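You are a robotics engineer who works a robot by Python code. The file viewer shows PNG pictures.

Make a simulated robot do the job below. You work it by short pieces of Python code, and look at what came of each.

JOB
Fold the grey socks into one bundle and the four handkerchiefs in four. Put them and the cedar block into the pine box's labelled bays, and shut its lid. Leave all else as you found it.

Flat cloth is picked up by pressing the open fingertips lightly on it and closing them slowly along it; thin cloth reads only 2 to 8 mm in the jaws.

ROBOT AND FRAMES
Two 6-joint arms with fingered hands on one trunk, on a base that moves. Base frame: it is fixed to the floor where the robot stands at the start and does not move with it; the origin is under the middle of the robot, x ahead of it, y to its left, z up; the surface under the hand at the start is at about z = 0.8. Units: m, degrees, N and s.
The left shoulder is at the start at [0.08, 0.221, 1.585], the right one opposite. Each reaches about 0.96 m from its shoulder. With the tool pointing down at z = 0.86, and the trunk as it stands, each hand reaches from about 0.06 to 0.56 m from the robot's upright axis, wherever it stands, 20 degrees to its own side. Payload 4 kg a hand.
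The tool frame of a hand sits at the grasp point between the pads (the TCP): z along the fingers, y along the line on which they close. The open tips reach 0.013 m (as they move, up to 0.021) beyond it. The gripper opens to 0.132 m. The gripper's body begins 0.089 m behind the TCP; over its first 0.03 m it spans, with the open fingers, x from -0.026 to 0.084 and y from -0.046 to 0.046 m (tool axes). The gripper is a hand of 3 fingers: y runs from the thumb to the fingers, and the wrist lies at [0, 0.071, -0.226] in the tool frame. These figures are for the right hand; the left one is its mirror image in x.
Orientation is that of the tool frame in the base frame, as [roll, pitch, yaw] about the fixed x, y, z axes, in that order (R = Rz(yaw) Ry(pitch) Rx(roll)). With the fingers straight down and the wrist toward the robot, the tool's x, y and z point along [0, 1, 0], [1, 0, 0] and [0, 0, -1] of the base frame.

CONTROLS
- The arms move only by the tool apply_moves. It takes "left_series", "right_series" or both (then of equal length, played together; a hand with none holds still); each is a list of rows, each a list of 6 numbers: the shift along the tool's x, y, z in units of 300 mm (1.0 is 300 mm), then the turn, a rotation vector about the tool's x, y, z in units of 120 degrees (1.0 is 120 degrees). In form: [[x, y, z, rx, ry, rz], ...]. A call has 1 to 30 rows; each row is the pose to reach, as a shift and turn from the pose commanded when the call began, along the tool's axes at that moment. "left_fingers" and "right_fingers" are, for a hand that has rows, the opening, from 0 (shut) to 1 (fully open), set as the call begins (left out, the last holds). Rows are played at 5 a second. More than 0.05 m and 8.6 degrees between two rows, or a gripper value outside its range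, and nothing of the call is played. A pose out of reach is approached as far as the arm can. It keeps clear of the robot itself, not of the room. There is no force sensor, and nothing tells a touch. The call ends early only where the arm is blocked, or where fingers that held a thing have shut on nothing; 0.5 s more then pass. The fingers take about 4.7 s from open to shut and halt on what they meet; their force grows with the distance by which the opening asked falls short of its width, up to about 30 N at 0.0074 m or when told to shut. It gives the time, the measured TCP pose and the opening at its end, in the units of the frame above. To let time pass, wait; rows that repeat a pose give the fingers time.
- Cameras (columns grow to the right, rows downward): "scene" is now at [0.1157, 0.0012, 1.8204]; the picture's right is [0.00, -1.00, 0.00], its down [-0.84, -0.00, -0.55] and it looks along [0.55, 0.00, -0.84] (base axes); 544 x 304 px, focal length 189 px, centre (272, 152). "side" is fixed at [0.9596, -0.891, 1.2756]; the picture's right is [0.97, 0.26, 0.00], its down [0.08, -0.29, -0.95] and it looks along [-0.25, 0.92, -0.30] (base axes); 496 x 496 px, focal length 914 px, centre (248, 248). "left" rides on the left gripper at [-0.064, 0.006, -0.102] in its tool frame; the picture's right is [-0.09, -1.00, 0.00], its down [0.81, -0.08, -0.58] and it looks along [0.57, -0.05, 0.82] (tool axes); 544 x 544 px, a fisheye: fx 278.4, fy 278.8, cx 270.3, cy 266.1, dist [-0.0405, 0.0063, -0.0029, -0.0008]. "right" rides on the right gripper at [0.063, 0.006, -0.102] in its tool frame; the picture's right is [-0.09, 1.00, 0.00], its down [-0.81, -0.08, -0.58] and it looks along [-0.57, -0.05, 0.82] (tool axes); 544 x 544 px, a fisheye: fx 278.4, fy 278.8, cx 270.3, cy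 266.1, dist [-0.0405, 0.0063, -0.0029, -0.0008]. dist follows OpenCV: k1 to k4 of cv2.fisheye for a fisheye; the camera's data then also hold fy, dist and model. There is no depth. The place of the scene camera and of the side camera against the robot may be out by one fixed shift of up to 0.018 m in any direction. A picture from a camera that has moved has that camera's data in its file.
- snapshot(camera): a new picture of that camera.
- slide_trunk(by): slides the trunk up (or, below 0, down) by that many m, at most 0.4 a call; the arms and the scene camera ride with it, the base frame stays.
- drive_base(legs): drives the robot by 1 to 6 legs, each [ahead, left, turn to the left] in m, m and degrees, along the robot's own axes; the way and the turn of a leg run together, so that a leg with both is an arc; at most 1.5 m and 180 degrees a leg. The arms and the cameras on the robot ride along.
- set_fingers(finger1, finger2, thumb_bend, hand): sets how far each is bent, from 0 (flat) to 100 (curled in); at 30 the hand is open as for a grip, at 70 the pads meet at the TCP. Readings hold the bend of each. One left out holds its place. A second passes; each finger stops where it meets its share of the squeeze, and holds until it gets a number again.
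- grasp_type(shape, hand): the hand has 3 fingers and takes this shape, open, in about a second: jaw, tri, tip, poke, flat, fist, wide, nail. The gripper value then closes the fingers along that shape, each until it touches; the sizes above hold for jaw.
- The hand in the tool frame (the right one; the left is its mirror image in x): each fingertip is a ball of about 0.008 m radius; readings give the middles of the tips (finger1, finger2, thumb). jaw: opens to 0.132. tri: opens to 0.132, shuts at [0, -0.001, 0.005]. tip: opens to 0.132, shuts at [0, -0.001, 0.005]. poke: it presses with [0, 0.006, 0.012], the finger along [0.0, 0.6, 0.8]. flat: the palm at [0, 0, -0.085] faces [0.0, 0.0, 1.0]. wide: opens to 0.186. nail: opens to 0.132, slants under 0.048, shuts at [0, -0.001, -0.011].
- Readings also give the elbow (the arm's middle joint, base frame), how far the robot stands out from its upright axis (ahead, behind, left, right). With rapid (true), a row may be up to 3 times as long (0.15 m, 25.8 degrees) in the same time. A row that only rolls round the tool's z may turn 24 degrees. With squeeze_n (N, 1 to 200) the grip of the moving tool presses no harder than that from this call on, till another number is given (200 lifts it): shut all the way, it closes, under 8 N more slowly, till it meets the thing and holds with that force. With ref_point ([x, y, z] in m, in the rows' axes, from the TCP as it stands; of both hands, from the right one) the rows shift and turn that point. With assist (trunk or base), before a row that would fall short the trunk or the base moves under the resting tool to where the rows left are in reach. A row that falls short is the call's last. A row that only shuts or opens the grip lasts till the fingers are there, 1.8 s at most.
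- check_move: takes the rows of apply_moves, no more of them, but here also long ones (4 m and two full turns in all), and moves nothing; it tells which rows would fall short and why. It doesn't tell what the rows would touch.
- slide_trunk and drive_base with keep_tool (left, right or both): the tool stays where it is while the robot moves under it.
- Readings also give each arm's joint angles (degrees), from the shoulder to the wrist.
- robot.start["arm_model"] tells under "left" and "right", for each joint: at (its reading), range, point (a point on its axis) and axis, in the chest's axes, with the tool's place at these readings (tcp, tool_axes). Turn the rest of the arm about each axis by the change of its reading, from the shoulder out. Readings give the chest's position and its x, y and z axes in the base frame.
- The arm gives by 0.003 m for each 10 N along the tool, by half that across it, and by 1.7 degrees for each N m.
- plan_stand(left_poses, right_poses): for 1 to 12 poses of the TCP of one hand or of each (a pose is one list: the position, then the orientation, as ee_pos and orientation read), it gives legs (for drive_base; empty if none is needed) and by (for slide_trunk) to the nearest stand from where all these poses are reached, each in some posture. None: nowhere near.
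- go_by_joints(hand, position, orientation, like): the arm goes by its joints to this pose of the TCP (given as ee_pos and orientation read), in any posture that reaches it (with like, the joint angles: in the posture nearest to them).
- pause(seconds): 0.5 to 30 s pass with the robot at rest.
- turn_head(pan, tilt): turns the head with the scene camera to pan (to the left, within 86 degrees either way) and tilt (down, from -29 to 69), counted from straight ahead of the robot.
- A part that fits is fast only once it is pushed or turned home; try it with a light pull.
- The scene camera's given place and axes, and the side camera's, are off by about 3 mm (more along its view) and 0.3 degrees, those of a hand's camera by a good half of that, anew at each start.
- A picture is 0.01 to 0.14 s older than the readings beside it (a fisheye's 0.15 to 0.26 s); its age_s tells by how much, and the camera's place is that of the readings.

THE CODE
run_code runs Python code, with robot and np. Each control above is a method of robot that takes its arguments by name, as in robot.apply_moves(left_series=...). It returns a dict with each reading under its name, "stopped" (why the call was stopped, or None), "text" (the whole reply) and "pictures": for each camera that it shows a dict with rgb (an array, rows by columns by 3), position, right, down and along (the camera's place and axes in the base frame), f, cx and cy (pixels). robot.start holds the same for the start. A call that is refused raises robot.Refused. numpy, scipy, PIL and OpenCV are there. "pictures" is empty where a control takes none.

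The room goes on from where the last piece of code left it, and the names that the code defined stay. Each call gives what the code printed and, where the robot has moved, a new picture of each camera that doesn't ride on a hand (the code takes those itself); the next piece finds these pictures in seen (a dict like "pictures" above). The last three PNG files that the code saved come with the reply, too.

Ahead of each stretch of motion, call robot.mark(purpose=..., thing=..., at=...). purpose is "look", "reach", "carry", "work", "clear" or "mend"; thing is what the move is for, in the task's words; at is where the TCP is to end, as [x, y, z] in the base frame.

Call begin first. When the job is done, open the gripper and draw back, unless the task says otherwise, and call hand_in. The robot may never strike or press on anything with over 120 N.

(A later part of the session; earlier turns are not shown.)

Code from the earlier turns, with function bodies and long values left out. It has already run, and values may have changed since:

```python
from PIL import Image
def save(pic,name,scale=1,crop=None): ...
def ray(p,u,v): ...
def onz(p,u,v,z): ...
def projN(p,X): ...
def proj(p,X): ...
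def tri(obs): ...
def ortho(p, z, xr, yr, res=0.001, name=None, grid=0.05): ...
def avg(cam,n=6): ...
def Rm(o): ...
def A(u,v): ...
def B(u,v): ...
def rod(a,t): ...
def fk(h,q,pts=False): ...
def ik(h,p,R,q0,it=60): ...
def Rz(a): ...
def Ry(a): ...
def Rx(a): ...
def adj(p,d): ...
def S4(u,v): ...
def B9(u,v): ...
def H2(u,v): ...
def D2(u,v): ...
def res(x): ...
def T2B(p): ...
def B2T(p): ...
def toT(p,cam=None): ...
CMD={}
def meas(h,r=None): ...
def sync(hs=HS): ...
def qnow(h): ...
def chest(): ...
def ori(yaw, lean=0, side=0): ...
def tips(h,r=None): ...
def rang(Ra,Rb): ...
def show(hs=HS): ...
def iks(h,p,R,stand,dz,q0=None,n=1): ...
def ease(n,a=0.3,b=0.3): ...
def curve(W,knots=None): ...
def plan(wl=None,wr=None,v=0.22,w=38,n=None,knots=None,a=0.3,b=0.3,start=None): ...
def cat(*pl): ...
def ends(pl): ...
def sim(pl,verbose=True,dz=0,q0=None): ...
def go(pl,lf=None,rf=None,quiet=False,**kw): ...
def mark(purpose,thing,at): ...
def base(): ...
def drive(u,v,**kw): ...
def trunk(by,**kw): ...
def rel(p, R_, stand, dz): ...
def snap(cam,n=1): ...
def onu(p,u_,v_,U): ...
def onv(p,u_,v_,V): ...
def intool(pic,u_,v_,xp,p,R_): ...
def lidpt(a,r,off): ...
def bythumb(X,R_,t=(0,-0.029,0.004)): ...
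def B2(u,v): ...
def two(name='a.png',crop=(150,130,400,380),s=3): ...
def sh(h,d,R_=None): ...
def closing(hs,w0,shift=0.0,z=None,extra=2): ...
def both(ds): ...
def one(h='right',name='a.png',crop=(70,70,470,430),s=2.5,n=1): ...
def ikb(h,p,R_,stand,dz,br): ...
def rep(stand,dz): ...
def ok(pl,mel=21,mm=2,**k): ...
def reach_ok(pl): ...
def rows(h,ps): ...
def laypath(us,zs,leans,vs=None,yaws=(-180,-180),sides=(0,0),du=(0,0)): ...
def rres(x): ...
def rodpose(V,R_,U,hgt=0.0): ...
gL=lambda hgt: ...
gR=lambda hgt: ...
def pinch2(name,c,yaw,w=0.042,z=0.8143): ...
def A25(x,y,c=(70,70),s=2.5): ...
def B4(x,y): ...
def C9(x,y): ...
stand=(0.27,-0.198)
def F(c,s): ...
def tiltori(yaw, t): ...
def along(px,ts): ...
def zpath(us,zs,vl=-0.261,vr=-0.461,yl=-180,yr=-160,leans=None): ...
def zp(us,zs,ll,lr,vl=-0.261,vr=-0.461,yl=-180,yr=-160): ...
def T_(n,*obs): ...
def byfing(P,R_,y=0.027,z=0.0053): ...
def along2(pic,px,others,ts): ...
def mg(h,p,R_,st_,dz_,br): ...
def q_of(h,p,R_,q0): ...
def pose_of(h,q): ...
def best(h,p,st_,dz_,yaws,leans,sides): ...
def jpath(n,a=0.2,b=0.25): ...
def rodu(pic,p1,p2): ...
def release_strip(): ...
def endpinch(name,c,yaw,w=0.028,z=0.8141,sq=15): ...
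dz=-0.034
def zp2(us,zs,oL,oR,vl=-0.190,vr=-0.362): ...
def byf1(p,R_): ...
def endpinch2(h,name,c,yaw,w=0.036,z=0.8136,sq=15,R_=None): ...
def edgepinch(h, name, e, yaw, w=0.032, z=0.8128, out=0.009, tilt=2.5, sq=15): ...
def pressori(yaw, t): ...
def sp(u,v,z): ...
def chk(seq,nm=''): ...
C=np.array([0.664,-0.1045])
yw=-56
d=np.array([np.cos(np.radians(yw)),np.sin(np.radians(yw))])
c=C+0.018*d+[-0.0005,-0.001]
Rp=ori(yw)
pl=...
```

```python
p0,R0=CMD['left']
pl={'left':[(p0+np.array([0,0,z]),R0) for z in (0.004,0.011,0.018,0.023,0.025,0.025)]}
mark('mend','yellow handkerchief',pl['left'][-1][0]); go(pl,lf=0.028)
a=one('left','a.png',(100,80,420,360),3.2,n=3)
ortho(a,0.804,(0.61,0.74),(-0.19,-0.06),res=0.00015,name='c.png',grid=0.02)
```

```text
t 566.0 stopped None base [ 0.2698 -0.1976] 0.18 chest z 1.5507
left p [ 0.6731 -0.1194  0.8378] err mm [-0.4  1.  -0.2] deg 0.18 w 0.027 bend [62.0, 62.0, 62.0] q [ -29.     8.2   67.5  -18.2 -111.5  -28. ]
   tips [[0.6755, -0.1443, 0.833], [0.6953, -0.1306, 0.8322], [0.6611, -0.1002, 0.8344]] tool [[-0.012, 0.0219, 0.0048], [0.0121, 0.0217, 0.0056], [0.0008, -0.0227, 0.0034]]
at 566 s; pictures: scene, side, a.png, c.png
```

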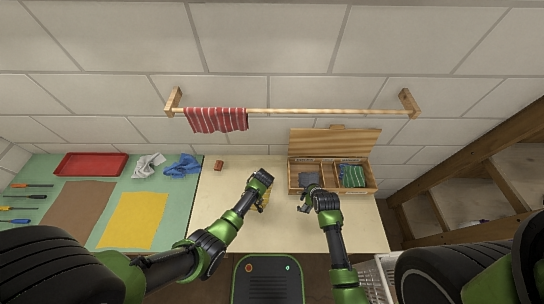

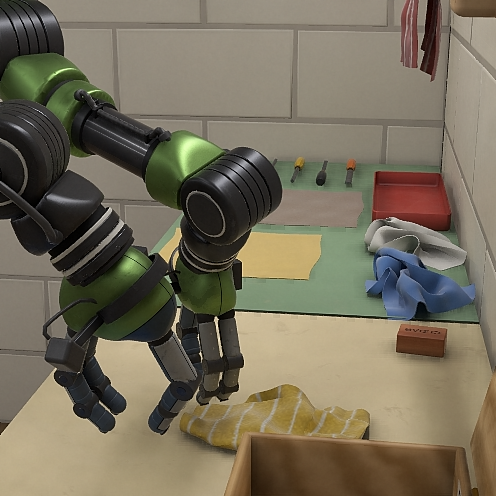

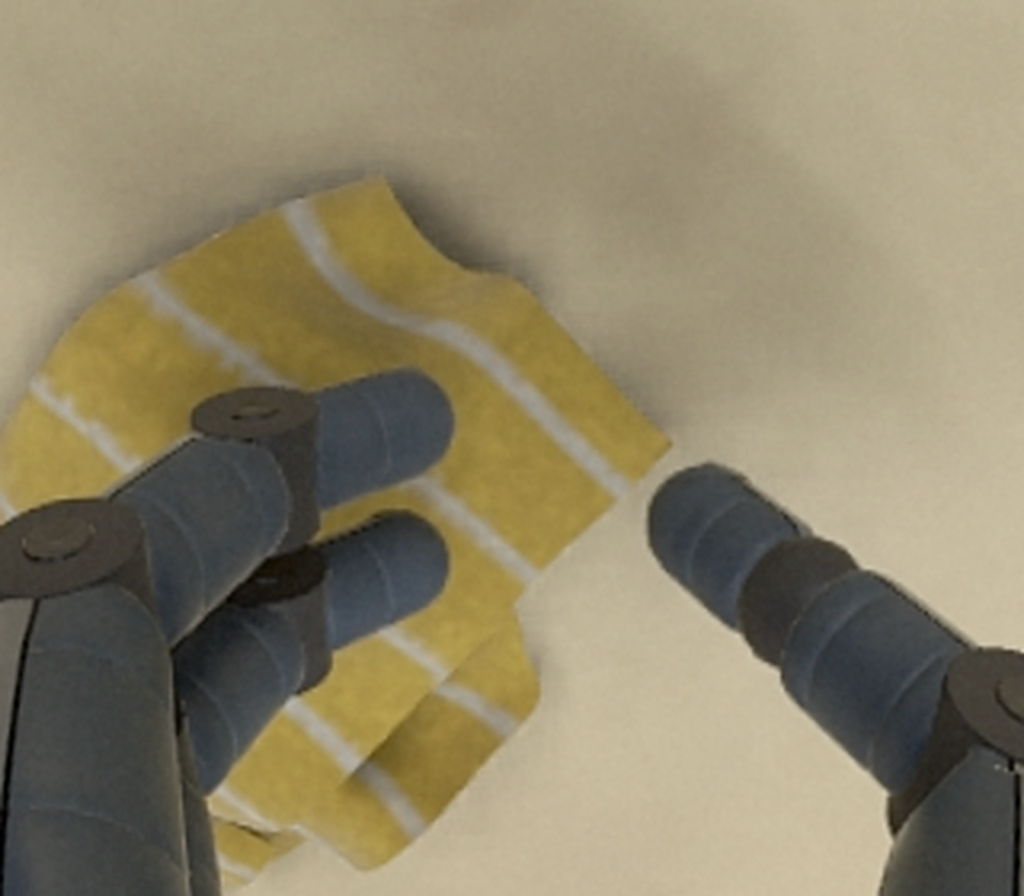

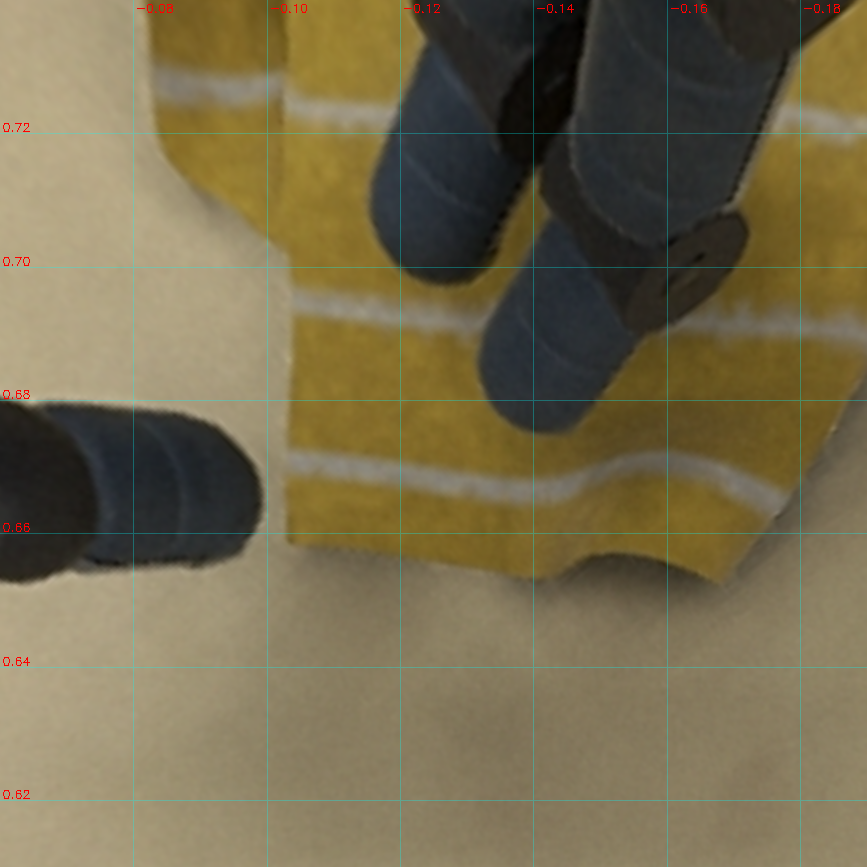

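```python
C=np.array([0.6585,-0.103]); yw=-56; d=np.array([np.cos(np.radians(yw)),np.sin(np.radians(yw))]); d0=np.array([0.68,-0.73]); c=C+0.0075*d0+0.022*d
Rp=pressori(yw,1.2)
pl=plan(wl=[(np.array([c[0],c[1],0.828]),Rp),(np.array([c[0],c[1],0.8128]),Rp)],v=0.07,b=0.6)
if ok(pl):
    mark('reach','yellow handkerchief',pl['left'][-1][0]); go(pl)
    a=one('left','b.png',(120,100,400,340),3.3,n=1)
    mark('work','yellow handkerchief',CMD['left'][0]); go(closing(['left'],0.027,0,extra=1),lf=0,squeeze_n=14)
    a=one('left','a.png',(120,100,400,340),3.3,n=2)
```

```text
sim left n 3 margin 6 (0, array([ -29.,    9.,   65.,  -17., -109.,  -27.])) max joint step 3 err 0.0001 end [ -29.   11.   59.  -17. -105.  -26.]
t 567.1 stopped None base [ 0.2698 -0.1976] 0.18 chest z 1.5508
left p [ 0.6757 -0.1261  0.8152] err mm [-0.2  0.6  2.4] deg 0.37 w 0.0277 bend [62.0, 62.0, 61.0] q [ -29.5   10.3   60.9  -17.2 -106.3  -25.9]
   tips [[0.6781, -0.151, 0.8107], [0.6979, -0.1373, 0.81], [0.6637, -0.1069, 0.8114]] tool [[-0.012, 0.0219, 0.0048], [0.0121, 0.0217, 0.0056], [0.0008, -0.0227, 0.0034]]
t 570.2 stopped None base [ 0.2698 -0.1976] 0.18 chest z 1.5507
left p [ 0.6765 -0.1275  0.8154] err mm [ 0.6 -0.8  2.6] deg 0.20 w 0.0 bend [72.0, 73.0, 70.0] q [ -29.4   10.3   61.   -17.  -106.2  -26. ]
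   tips [[0.669, -0.1373, 0.8101], [0.6862, -0.1205, 0.8104], [0.6737, -0.1231, 0.8109]] tool [[-0.0118, 0.0038, 0.0054], [0.0119, -0.0005, 0.005], [0.0001, -0.0053, 0.0044]]
at 570 s; pictures: scene, side, b.png, a.png
```

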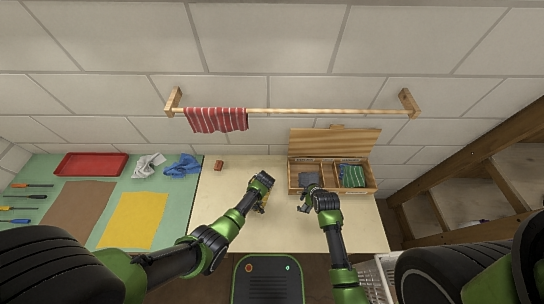

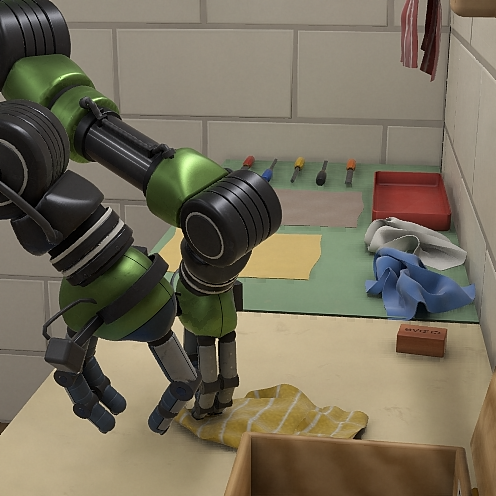

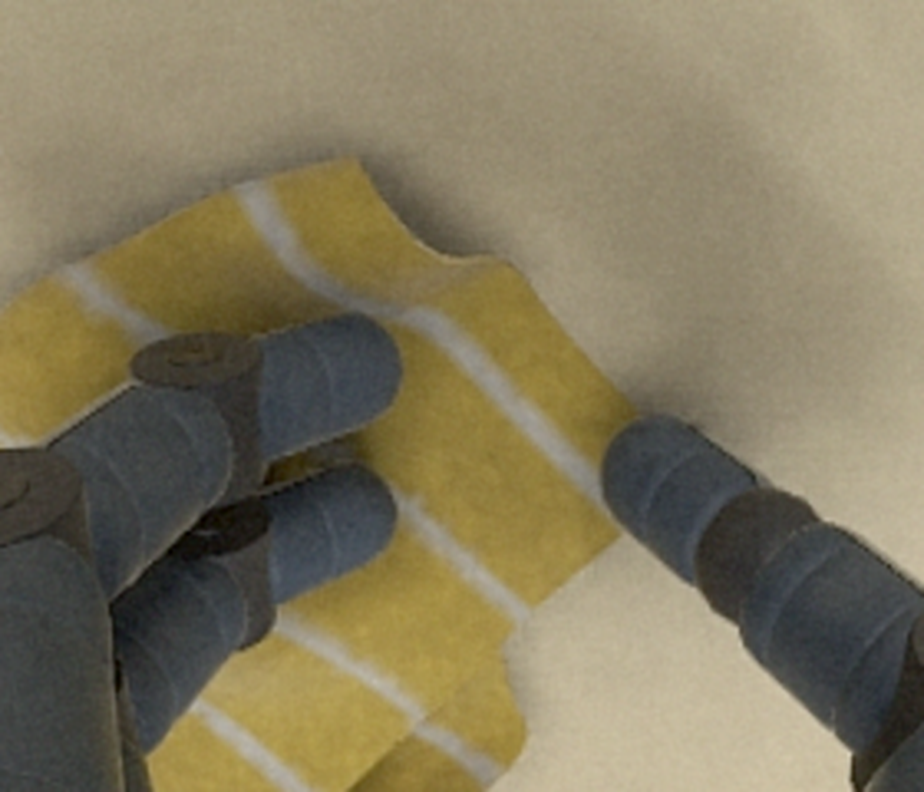

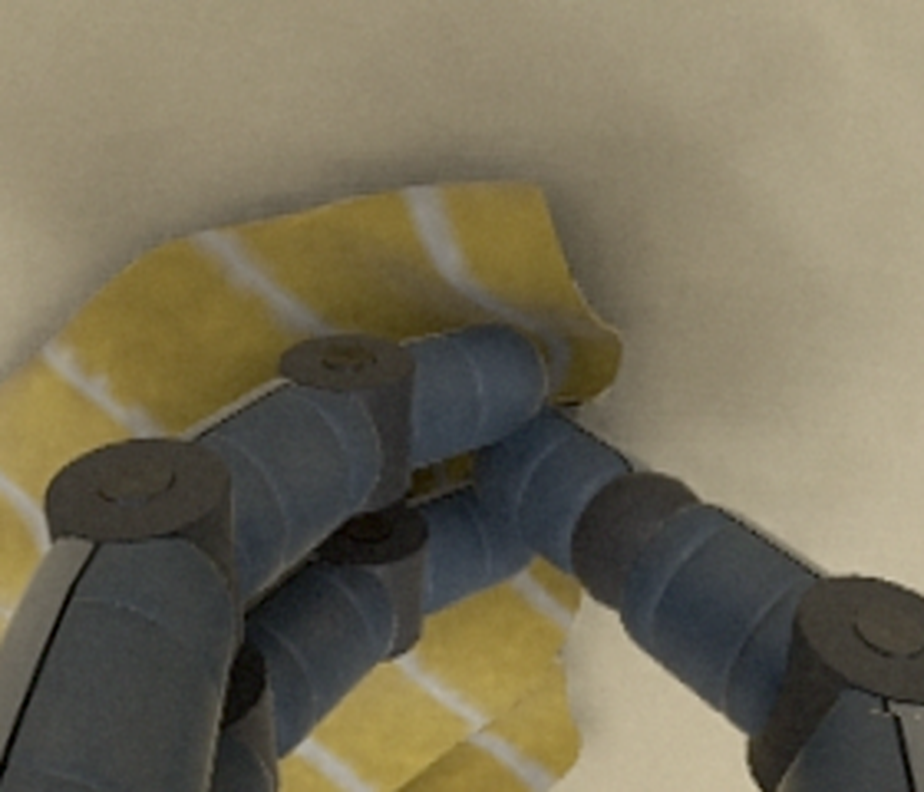

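```python
p0,R0=CMD['left']
pl=plan(wl=[(p0+np.array([0,0,0.032]),ori(-60,0,-4))],v=0.08)
mark('work','yellow handkerchief',pl['left'][-1][0]); go(pl)
a=one('left','a.png',(100,80,420,360),3.2,n=3)
ortho(a,0.804,(0.61,0.74),(-0.19,-0.06),res=0.00015,name='c.png',grid=0.02)
```

```text
t 571.4 stopped None base [ 0.2698 -0.1976] 0.18 chest z 1.5507
left p [ 0.6756 -0.1262  0.8448] err mm [-0.3  0.6 -0. ] deg 0.40 w 0.0 bend [72.0, 72.0, 70.0] q [ -28.5    7.    71.   -18.1 -110.3  -33.4]
   tips [[0.6661, -0.1342, 0.8397], [0.6871, -0.1216, 0.8386], [0.6728, -0.1228, 0.8403]] tool [[-0.0121, 0.0019, 0.0056], [0.0125, 0.0015, 0.0059], [-0.0006, -0.0045, 0.0043]]
at 572 s; pictures: scene, side, a.png, c.png
```

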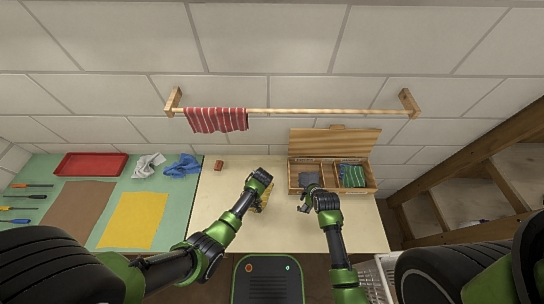

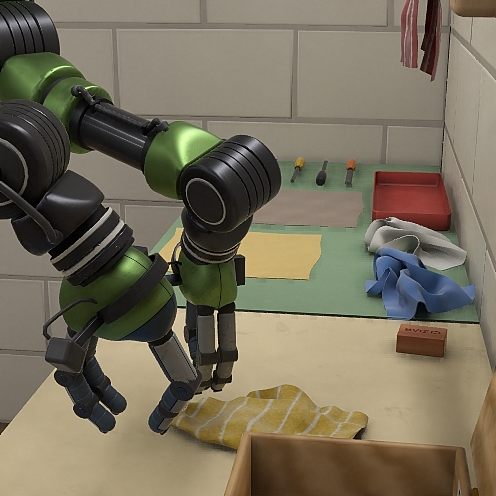

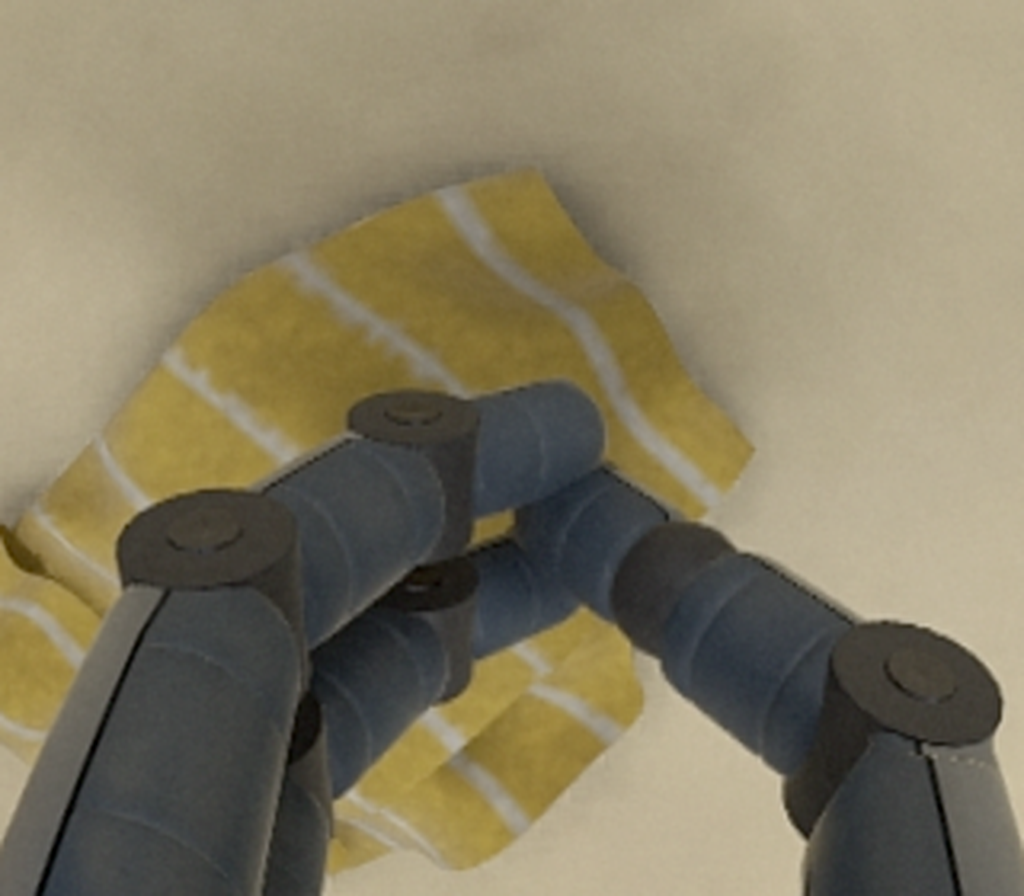

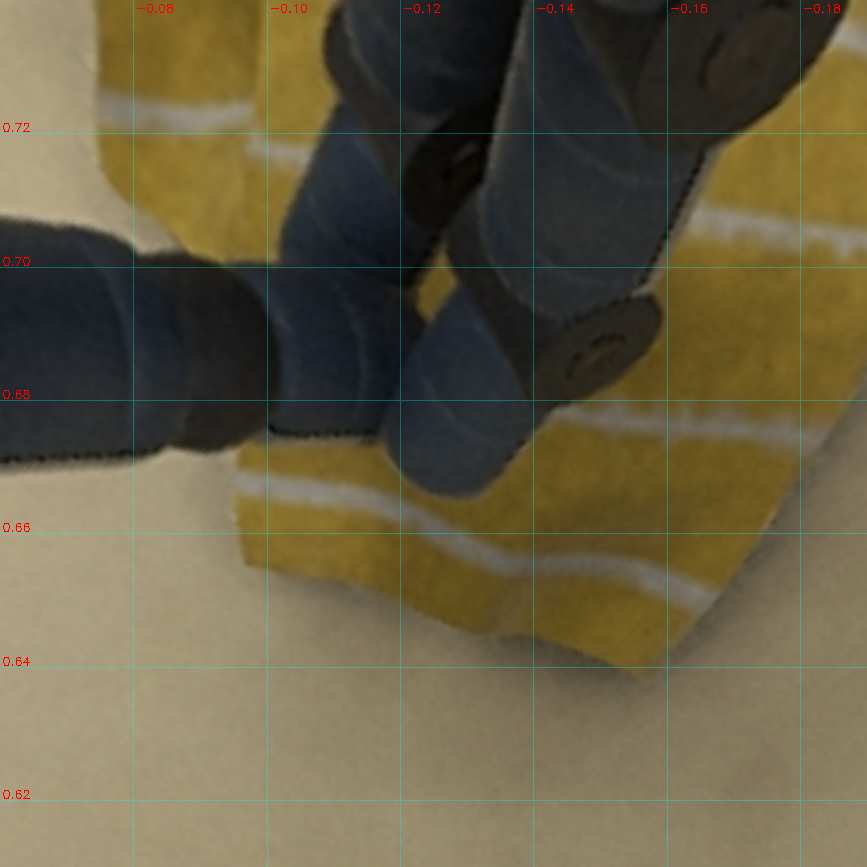

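```python
C=np.array([0.6555,-0.0965]); yw=-58; d=np.array([np.cos(np.radians(yw)),np.sin(np.radians(yw))]); d0=np.array([0.57,-0.82]); c=C+0.015*d0+0.025*d
Rp=pressori(yw,1.5)
p1={'left':[(np.array([c[0],c[1],z]),Rp) for z in (0.843,0.840,0.835,0.829,0.823,0.818,0.8145,0.8128)]}
if ok(p1):
    mark('mend','yellow handkerchief',p1['left'][-1][0]); go(p1,lf=0.034)
    a=one('left','b.png',(120,100,400,340),3.3,n=1)
    mark('work','yellow handkerchief',CMD['left'][0]); go(closing(['left'],0.034,0,extra=1),lf=0,squeeze_n=14)
    a=one('left','a.png',(120,100,400,340),3.3,n=2)
```

```text
sim left n 8 margin 4 (0, array([ -30.,    9.,   68.,  -18., -111.,  -30.])) max joint step 4 err 0.0001 end [ -30.   11.   59.  -18. -105.  -28.]
t 573.6 stopped None base [ 0.2698 -0.1976] 0.18 chest z 1.5508
left p [ 0.6771 -0.1294  0.8155] err mm [-0.2  0.6  2.7] deg 0.46 w 0.0344 bend [60.0, 60.0, 59.0] q [ -30.    10.4   60.9  -17.9 -105.8  -27.2]
   tips [[0.6809, -0.1569, 0.8111], [0.7004, -0.1439, 0.8105], [0.6632, -0.108, 0.8109]] tool [[-0.0115, 0.0252, 0.0049], [0.0119, 0.0246, 0.0056], [-0.0004, -0.0256, 0.0041]]
t 577.6 stopped None base [ 0.2698 -0.1976] 0.18 chest z 1.5507
left p [ 0.6786 -0.1302  0.8144] err mm [ 1.3 -0.2  1.6] deg 0.29 w 0.0 bend [73.0, 73.0, 74.0] q [ -29.9   10.5   60.6  -17.8 -105.4  -27.2]
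   tips [[0.6687, -0.1359, 0.8102], [0.6885, -0.1241, 0.8098], [0.6754, -0.1254, 0.8117]] tool [[-0.0114, -0.0006, 0.0041], [0.0116, -0.0001, 0.0046], [-0.0002, -0.0059, 0.0026]]
at 578 s; pictures: scene, side, b.png, a.png
```

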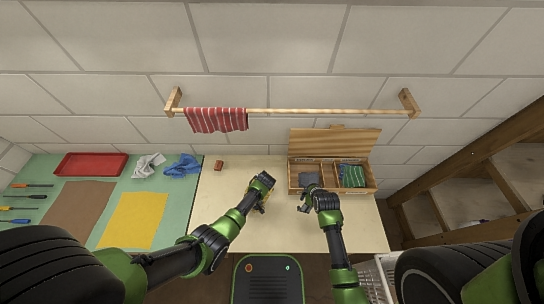

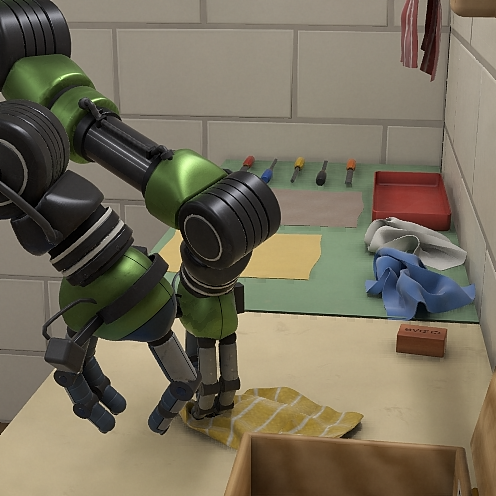

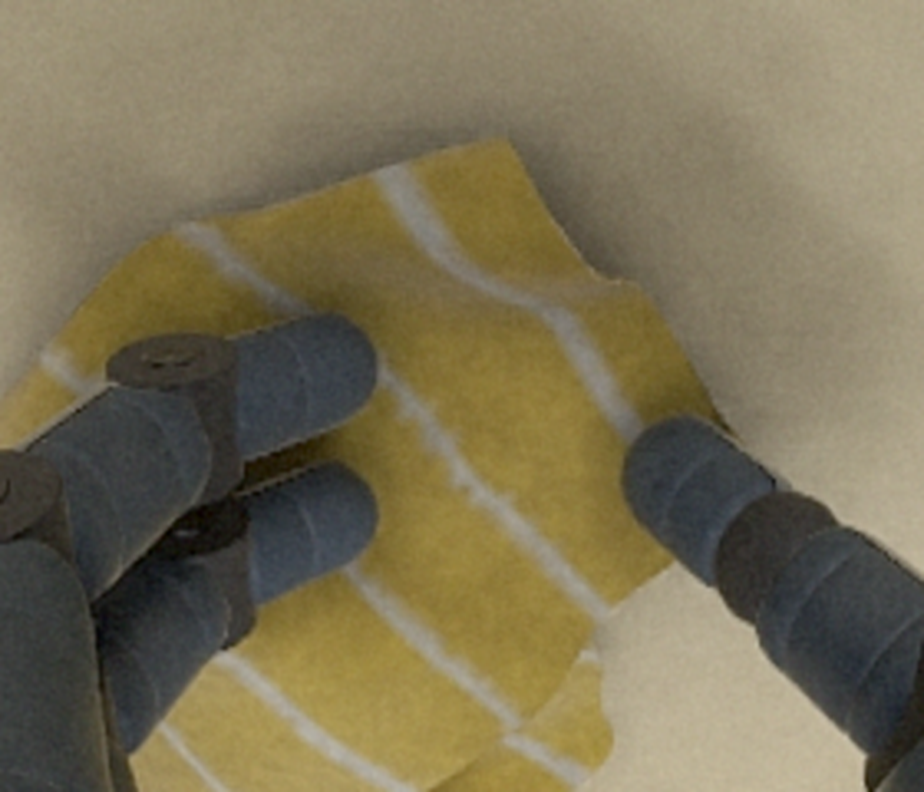

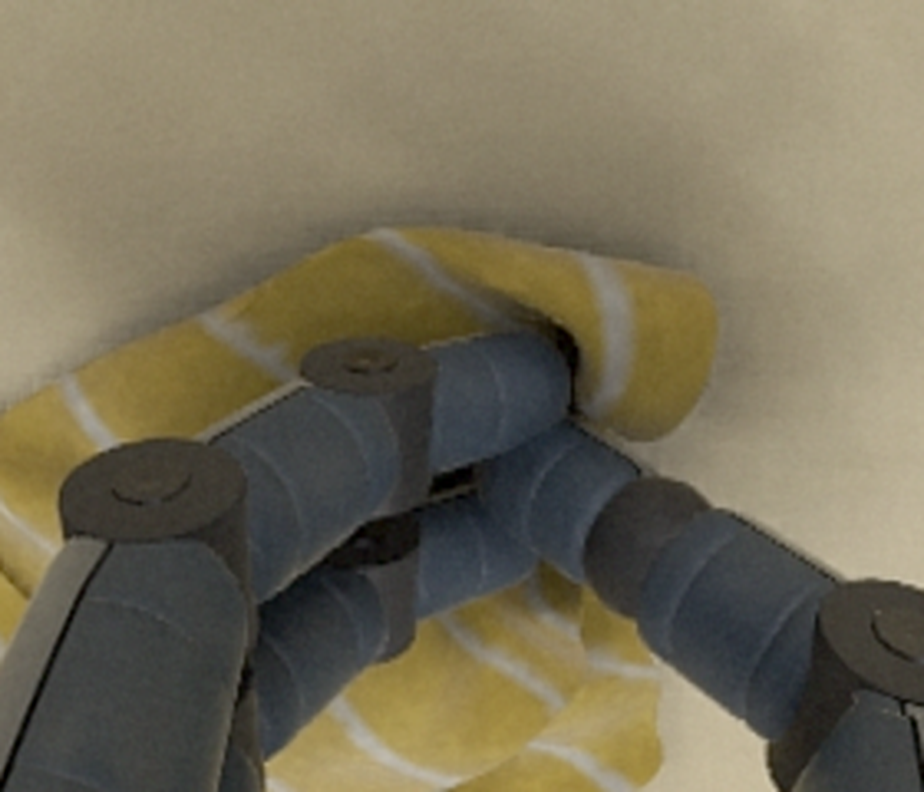

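```python
p0,R0=CMD['left']
pl={'left':[(p0+np.array([0,0,z]),ori(-62,0,-2)) for z in (0.005,0.014,0.022,0.028,0.030,0.030,0.030)]}
mark('mend','yellow handkerchief',pl['left'][-1][0]); go(pl,lf=0.034)
a=one('left','a.png',(100,80,420,360),3.2,n=3)
ortho(a,0.804,(0.60,0.76),(-0.20,-0.04),res=0.00018,name='c.png',grid=0.02)
```

```text
t 579.1 stopped None base [ 0.2698 -0.1976] 0.18 chest z 1.5507
left p [ 0.6767 -0.1299  0.8423] err mm [-0.6  0.1 -0.5] deg 0.35 w 0.0338 bend [60.0, 60.0, 60.0] q [ -30.1    8.    69.   -19.8 -110.   -33.2]
   tips [[0.6779, -0.1565, 0.8383], [0.6993, -0.1466, 0.8375], [0.6643, -0.1069, 0.8376]] tool [[-0.0115, 0.0238, 0.0048], [0.0121, 0.0252, 0.0054], [0.0, -0.0263, 0.004]]
at 579 s; pictures: scene, side, a.png, c.png
```

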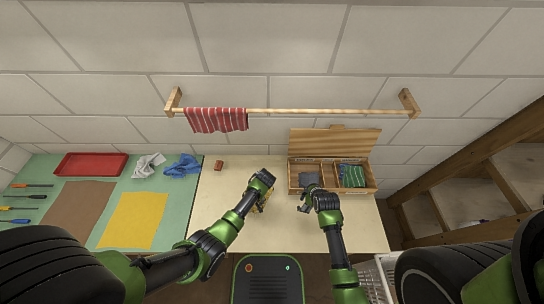

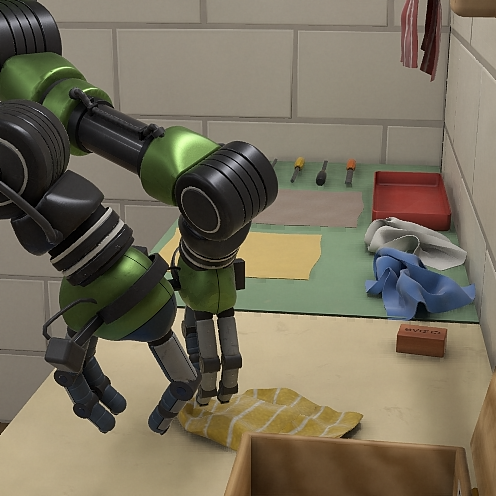

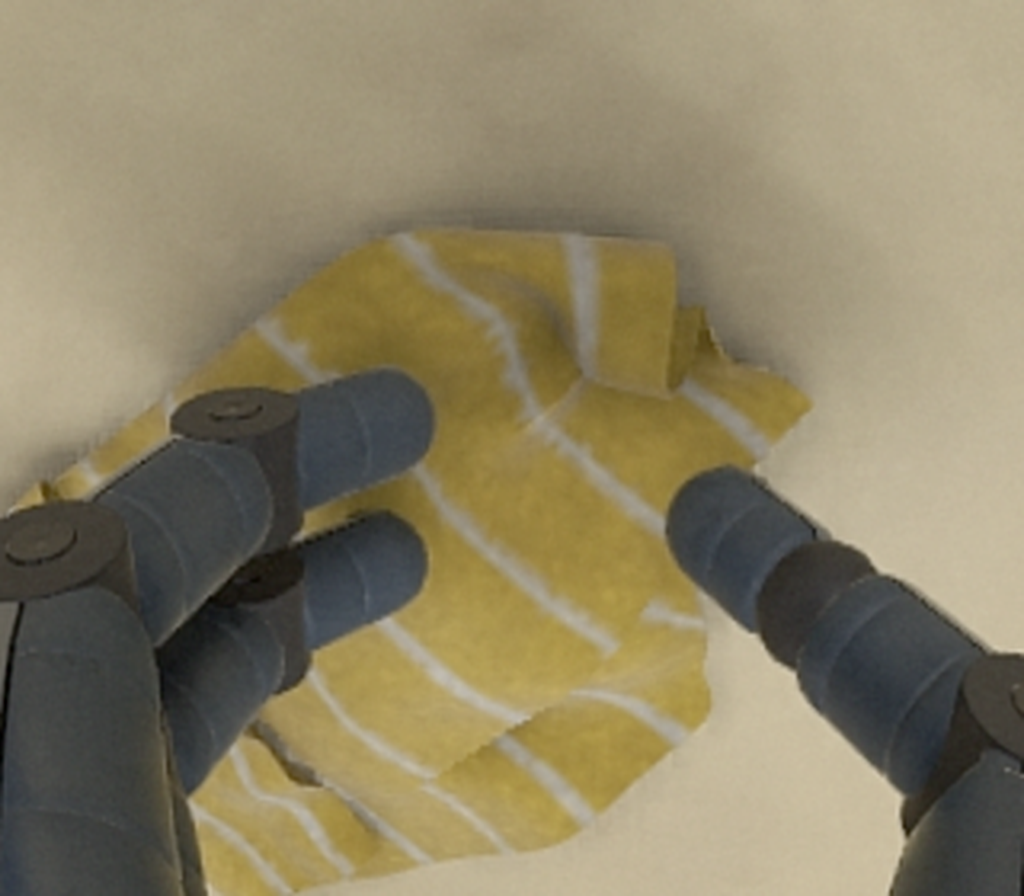

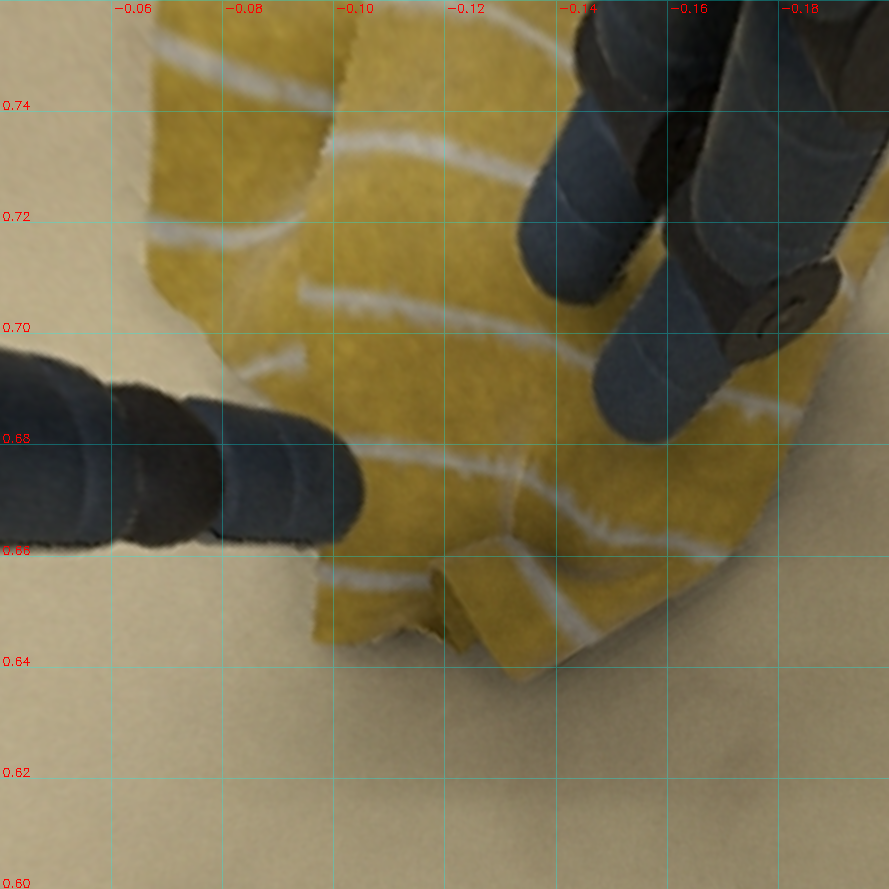

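```python
yw=-72; c=np.array([0.655,-0.1235]); Rp=pressori(yw,3.0)
pl=plan(wl=[(np.array([c[0],c[1],0.838]),Rp),(np.array([c[0],c[1],0.8128]),Rp)],v=0.08,b=0.6)
if ok(pl):
    mark('mend','yellow handkerchief',pl['left'][-1][0]); go(pl)
    a=one('left','b.png',(120,100,400,340),3.3,n=1)
    mark('work','yellow handkerchief',CMD['left'][0]); go(closing(['left'],0.034,0,extra=1),lf=0,squeeze_n=14)
    a=one('left','a.png',(120,100,400,340),3.3,n=2)
```

```text
sim left n 4 margin 7 (0, array([ -31.,    6.,   72.,  -22., -108.,  -37.])) max joint step 4 err 0.0000 end [ -32.    5.   68.  -23. -101.  -39.]
t 580.5 stopped None base [ 0.2698 -0.1976] 0.18 chest z 1.5508
left p [ 0.6554 -0.1228  0.8157] err mm [0.4 0.7 2.9] deg 0.57 w 0.0346 bend [60.0, 60.0, 59.0] q [ -32.2    4.1   69.1  -23.7 -102.3  -38.6]
   tips [[0.652, -0.1491, 0.8119], [0.6749, -0.1432, 0.8115], [0.6475, -0.0998, 0.8107]] tool [[-0.0115, 0.0238, 0.0048], [0.0121, 0.0252, 0.0054], [-0.0004, -0.0245, 0.0039]]
t 584.1 stopped None base [ 0.2698 -0.1976] 0.18 chest z 1.5507
left p [ 0.6562 -0.1239  0.816 ] err mm [ 1.2 -0.4  3.2] deg 0.42 w 0.0 bend [71.0, 71.0, 70.0] q [ -32.1    3.9   69.6  -23.4 -102.1  -38.7]
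   tips [[0.6464, -0.1323, 0.8102], [0.6691, -0.1246, 0.8104], [0.6527, -0.1152, 0.8114]] tool [[-0.012, 0.0046, 0.006], [0.012, 0.0044, 0.0059], [-0.0007, -0.0096, 0.0041]]
at 584 s; pictures: scene, side, b.png, a.png
```

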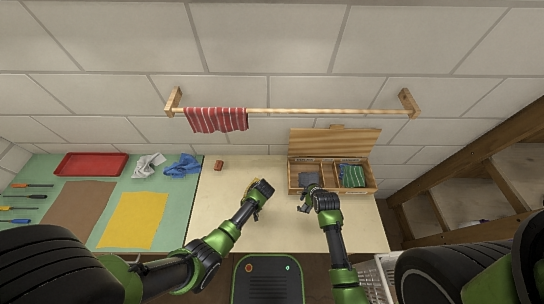

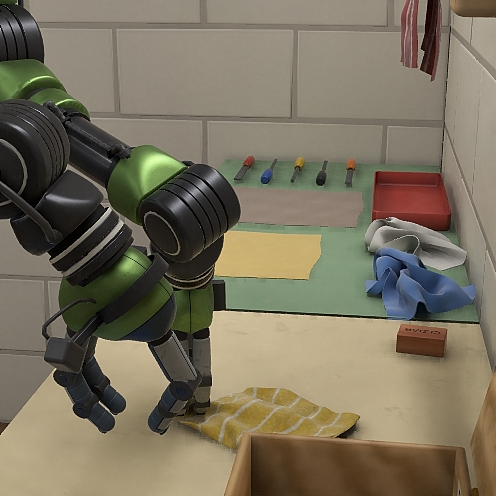

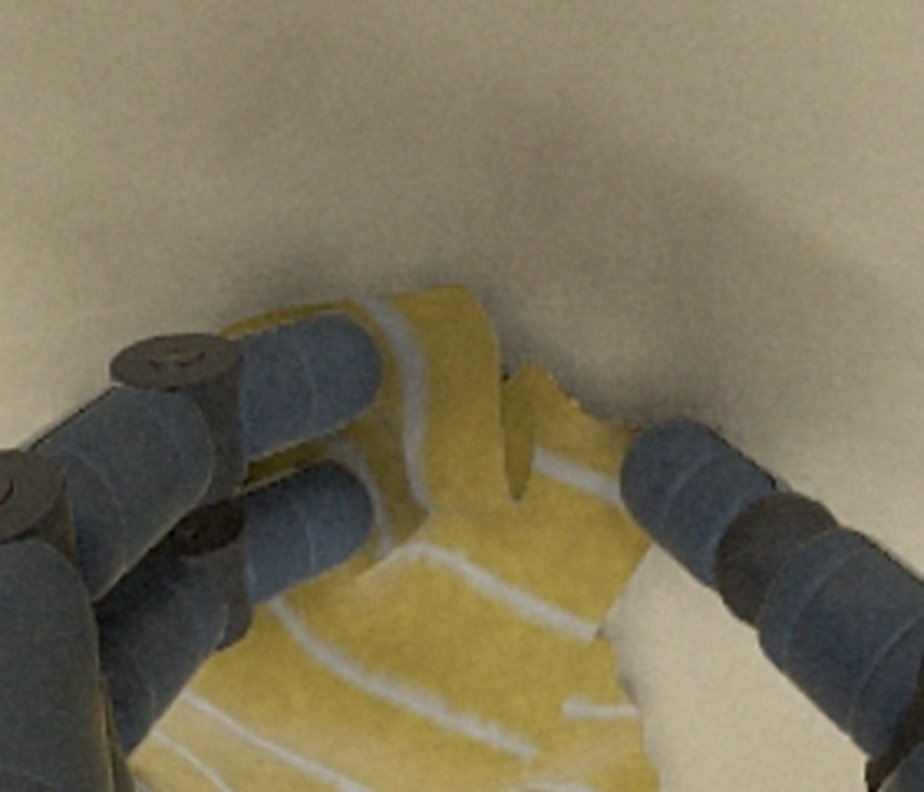

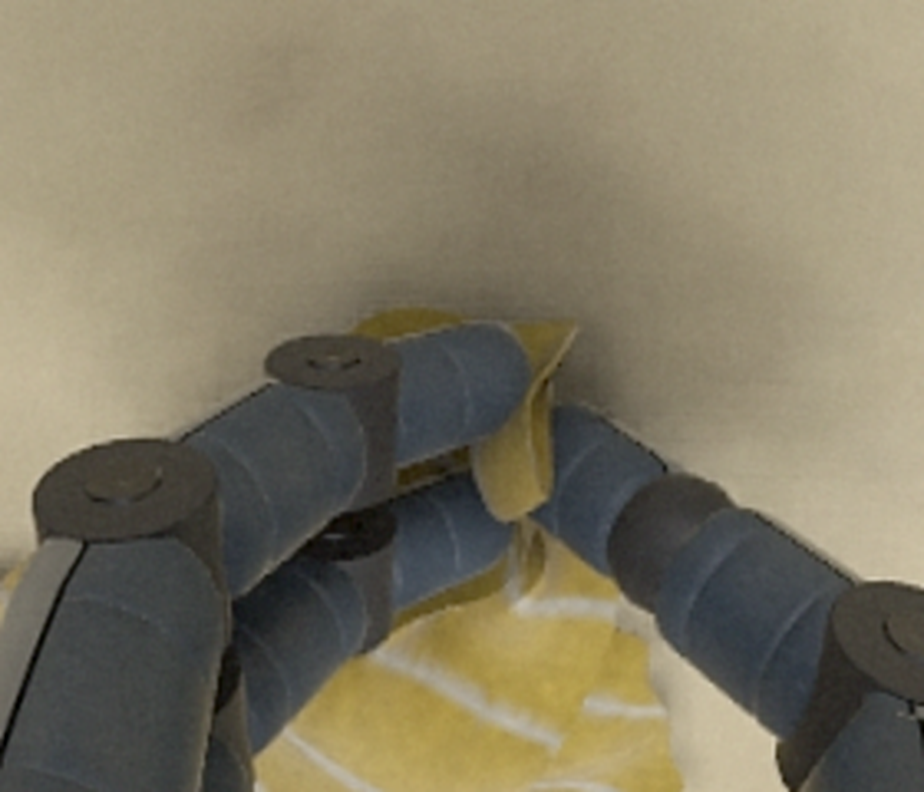

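```python
pl=plan(wl=[(np.array([0.665,-0.11,0.88]),ori(-88,2,-10)),(np.array([0.69,-0.085,1.02]),ori(-125,8,-20)),(np.array([0.70,-0.07,1.15]),ori(-160,14,-22))],
        wr=[(np.array([0.665,-0.345,0.922]),ori(170,1,17)),(np.array([0.68,-0.30,0.925]),ori(170,5,27)),(np.array([0.69,-0.25,0.925]),ori(170,8,38))],v=0.2,w=38)
if ok(pl) and reach_ok(pl):
    mark('mend','yellow handkerchief',pl['left'][-1][0]); go(pl,rf=0.04)
    b=one('right','a.png',(70,70,470,470),2.6,n=3)
    D=snap('side',3); Image.fromarray(D['rgb'][50:420,120:360].astype(np.uint8)).resize((720,1110),Image.LANCZOS).save('b.png')
    a=one('left','c.png',(70,20,470,420),2.6,n=3)
```

```text
sim left n 16 margin 6 (15, array([  -9.,  -15.,  141.,   -6.,  -75., -140.])) max joint step 9 err 0.0001 end [  -9.  -15.  141.   -6.  -75. -140.]
sim right n 16 margin 11 (0, array([  -4.,  -21.,  109.,    3.,  -49., -161.])) max joint step 2 err 0.0001 end [ -11.  -19.  101.   20.  -31. -153.]
t 587.8 stopped None base [ 0.2698 -0.1976] 0.18 chest z 1.5507
left p [ 0.6999 -0.0704  1.1503] err mm [-0.1 -0.4  0.3] deg 0.33 w 0.0 bend [72.0, 71.0, 70.0] q [ -10.   -16.2  141.7   -7.   -75.1 -138.9]
   tips [[0.6934, -0.0635, 1.1405], [0.7013, -0.0844, 1.1498], [0.7093, -0.0682, 1.1479]] tool [[-0.0121, 0.0039, 0.0047], [0.012, 0.0044, 0.0059], [0.0003, -0.0093, 0.0037]]
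right p [ 0.6898 -0.2486  0.9259] err mm [-0.2  1.4  0.9] deg 0.21 w 0.0397 bend [58.0, 58.0, 58.0] q [ -11.3  -19.6  102.1   20.   -31.4 -153.6]
   tips [[0.6606, -0.2487, 0.9149], [0.6654, -0.2304, 0.9295], [0.7187, -0.2522, 0.9231]] tool [[0.012, 0.0285, 0.0045], [-0.0119, 0.0278, 0.005], [-0.0004, -0.029, 0.0039]]
at 589 s; pictures: scene, side, a.png, b.png, c.png
```

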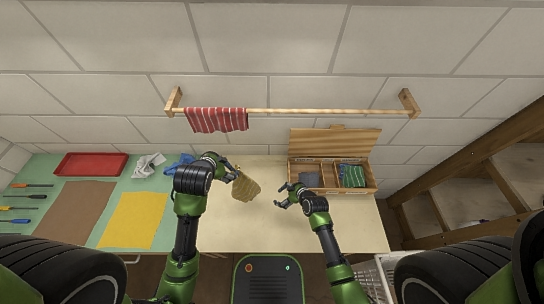

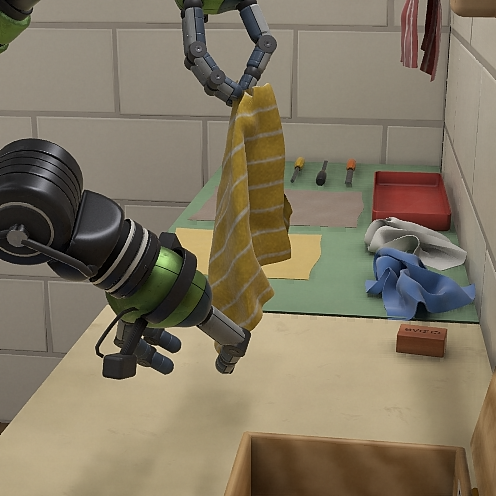

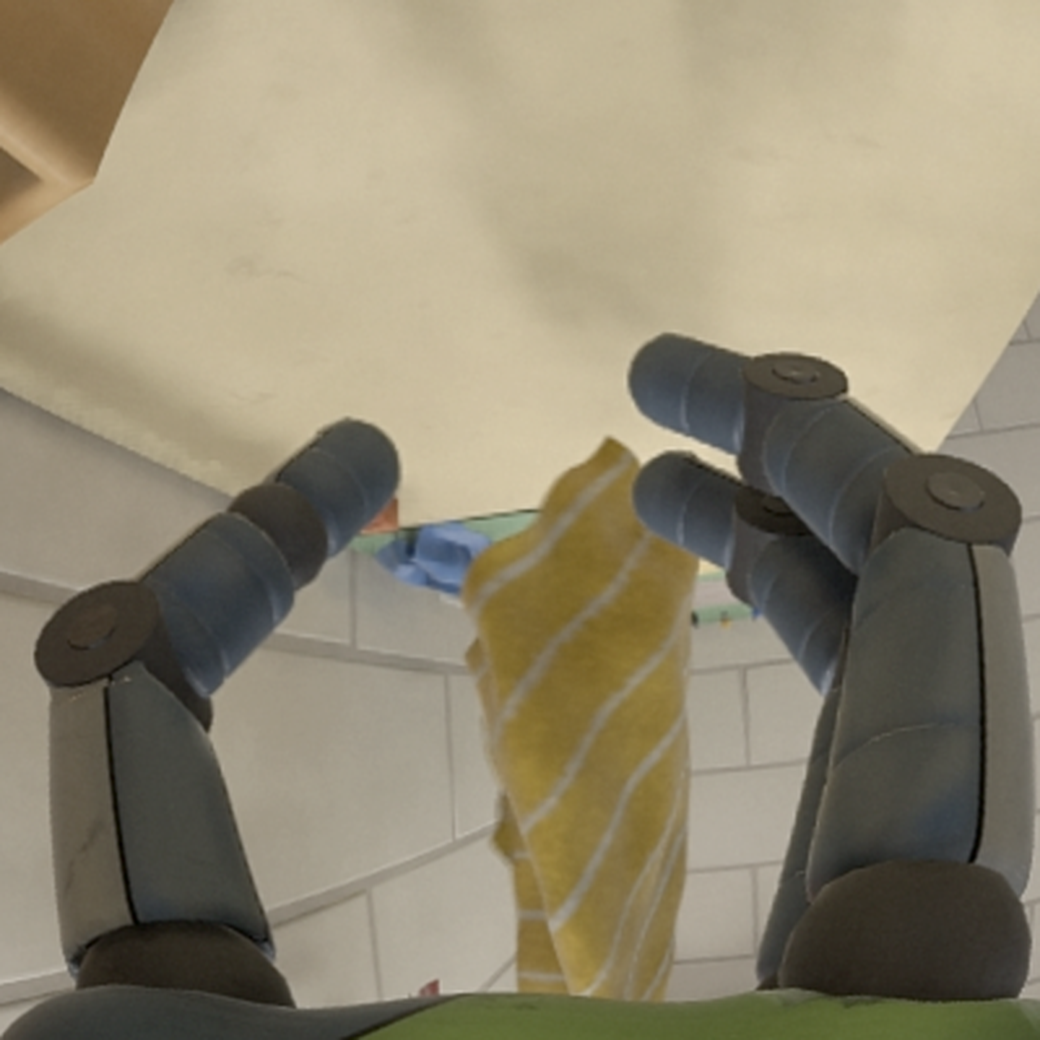

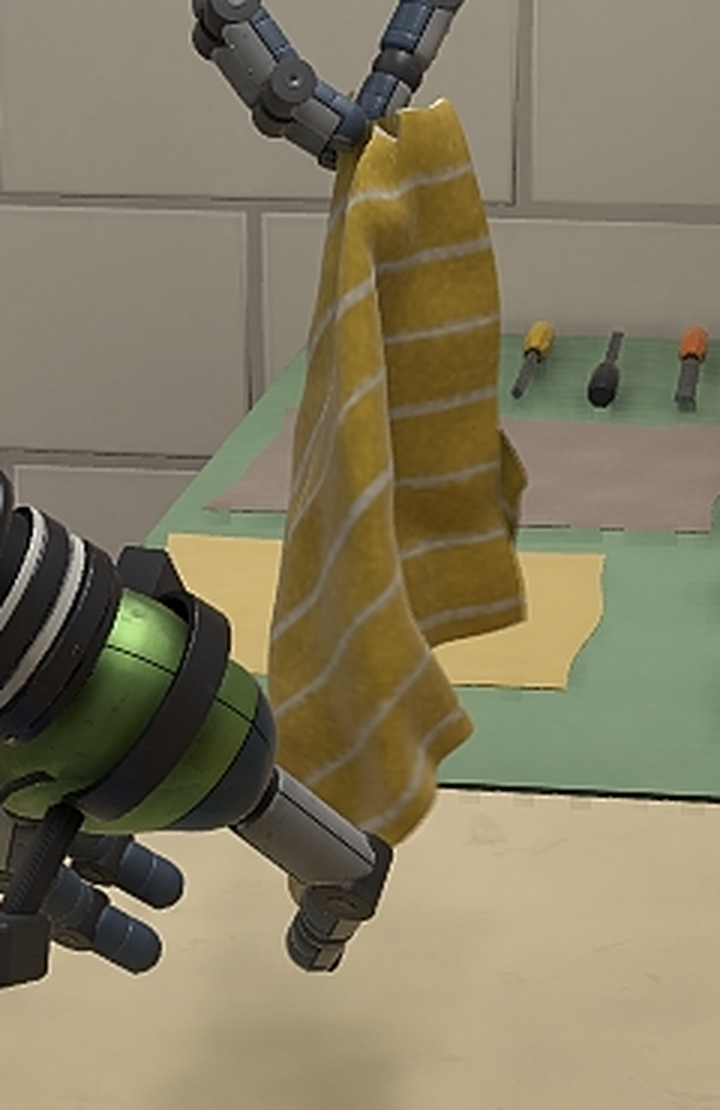

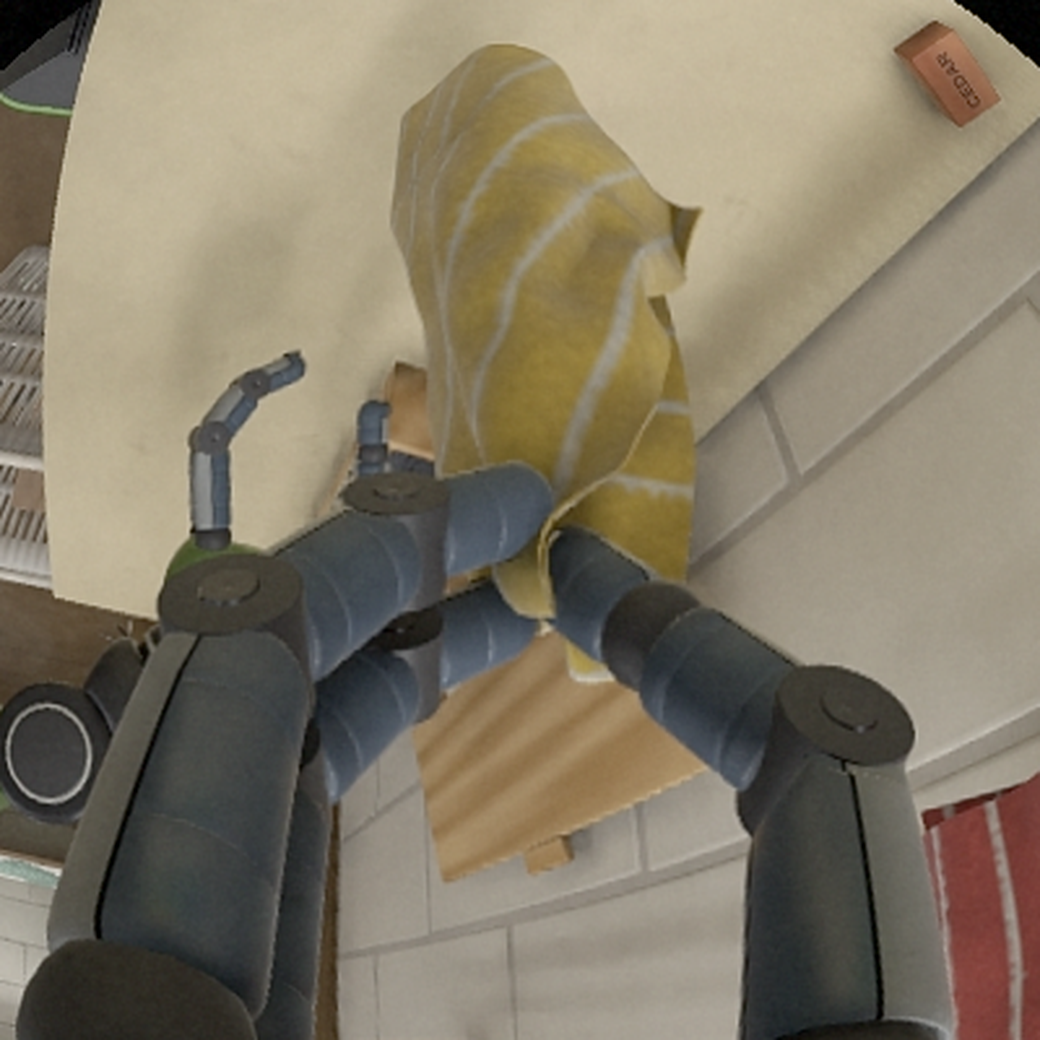

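```python
f=F((70,70),2.6); fd=F((120,50),3)
S=snap('scene',5); Image.fromarray(S['rgb'][160:215,220:285].astype(np.uint8)).resize((1170,990),Image.BICUBIC).save('a.png')
T_('C',(b,*f(610,437)),(D,*fd(295,900)))
T_('side bend',(b,*f(465,590)),(D,*fd(472,730)))
T_('mid',(b,*f(545,495)),(D,*fd(400,845)))
T_('near edge',(b,*f(697,560)),(D,*fd(272,690)))
im=D['rgb'][280:380,190:290]; Image.fromarray(im.astype(np.uint8)).resize((1000,1000),Image.LANCZOS).save('b.png')
```

```text
C [ 0.689 -0.138  0.883] [0.0041 0.0041]
side bend [ 0.75  -0.105  0.929] [0.012 0.012]
mid [ 0.721 -0.099  0.888] [0.0053 0.0053]
near edge [ 0.664 -0.009  0.908] [0.012 0.012]
at 590 s; pictures: a.png, b.png
```

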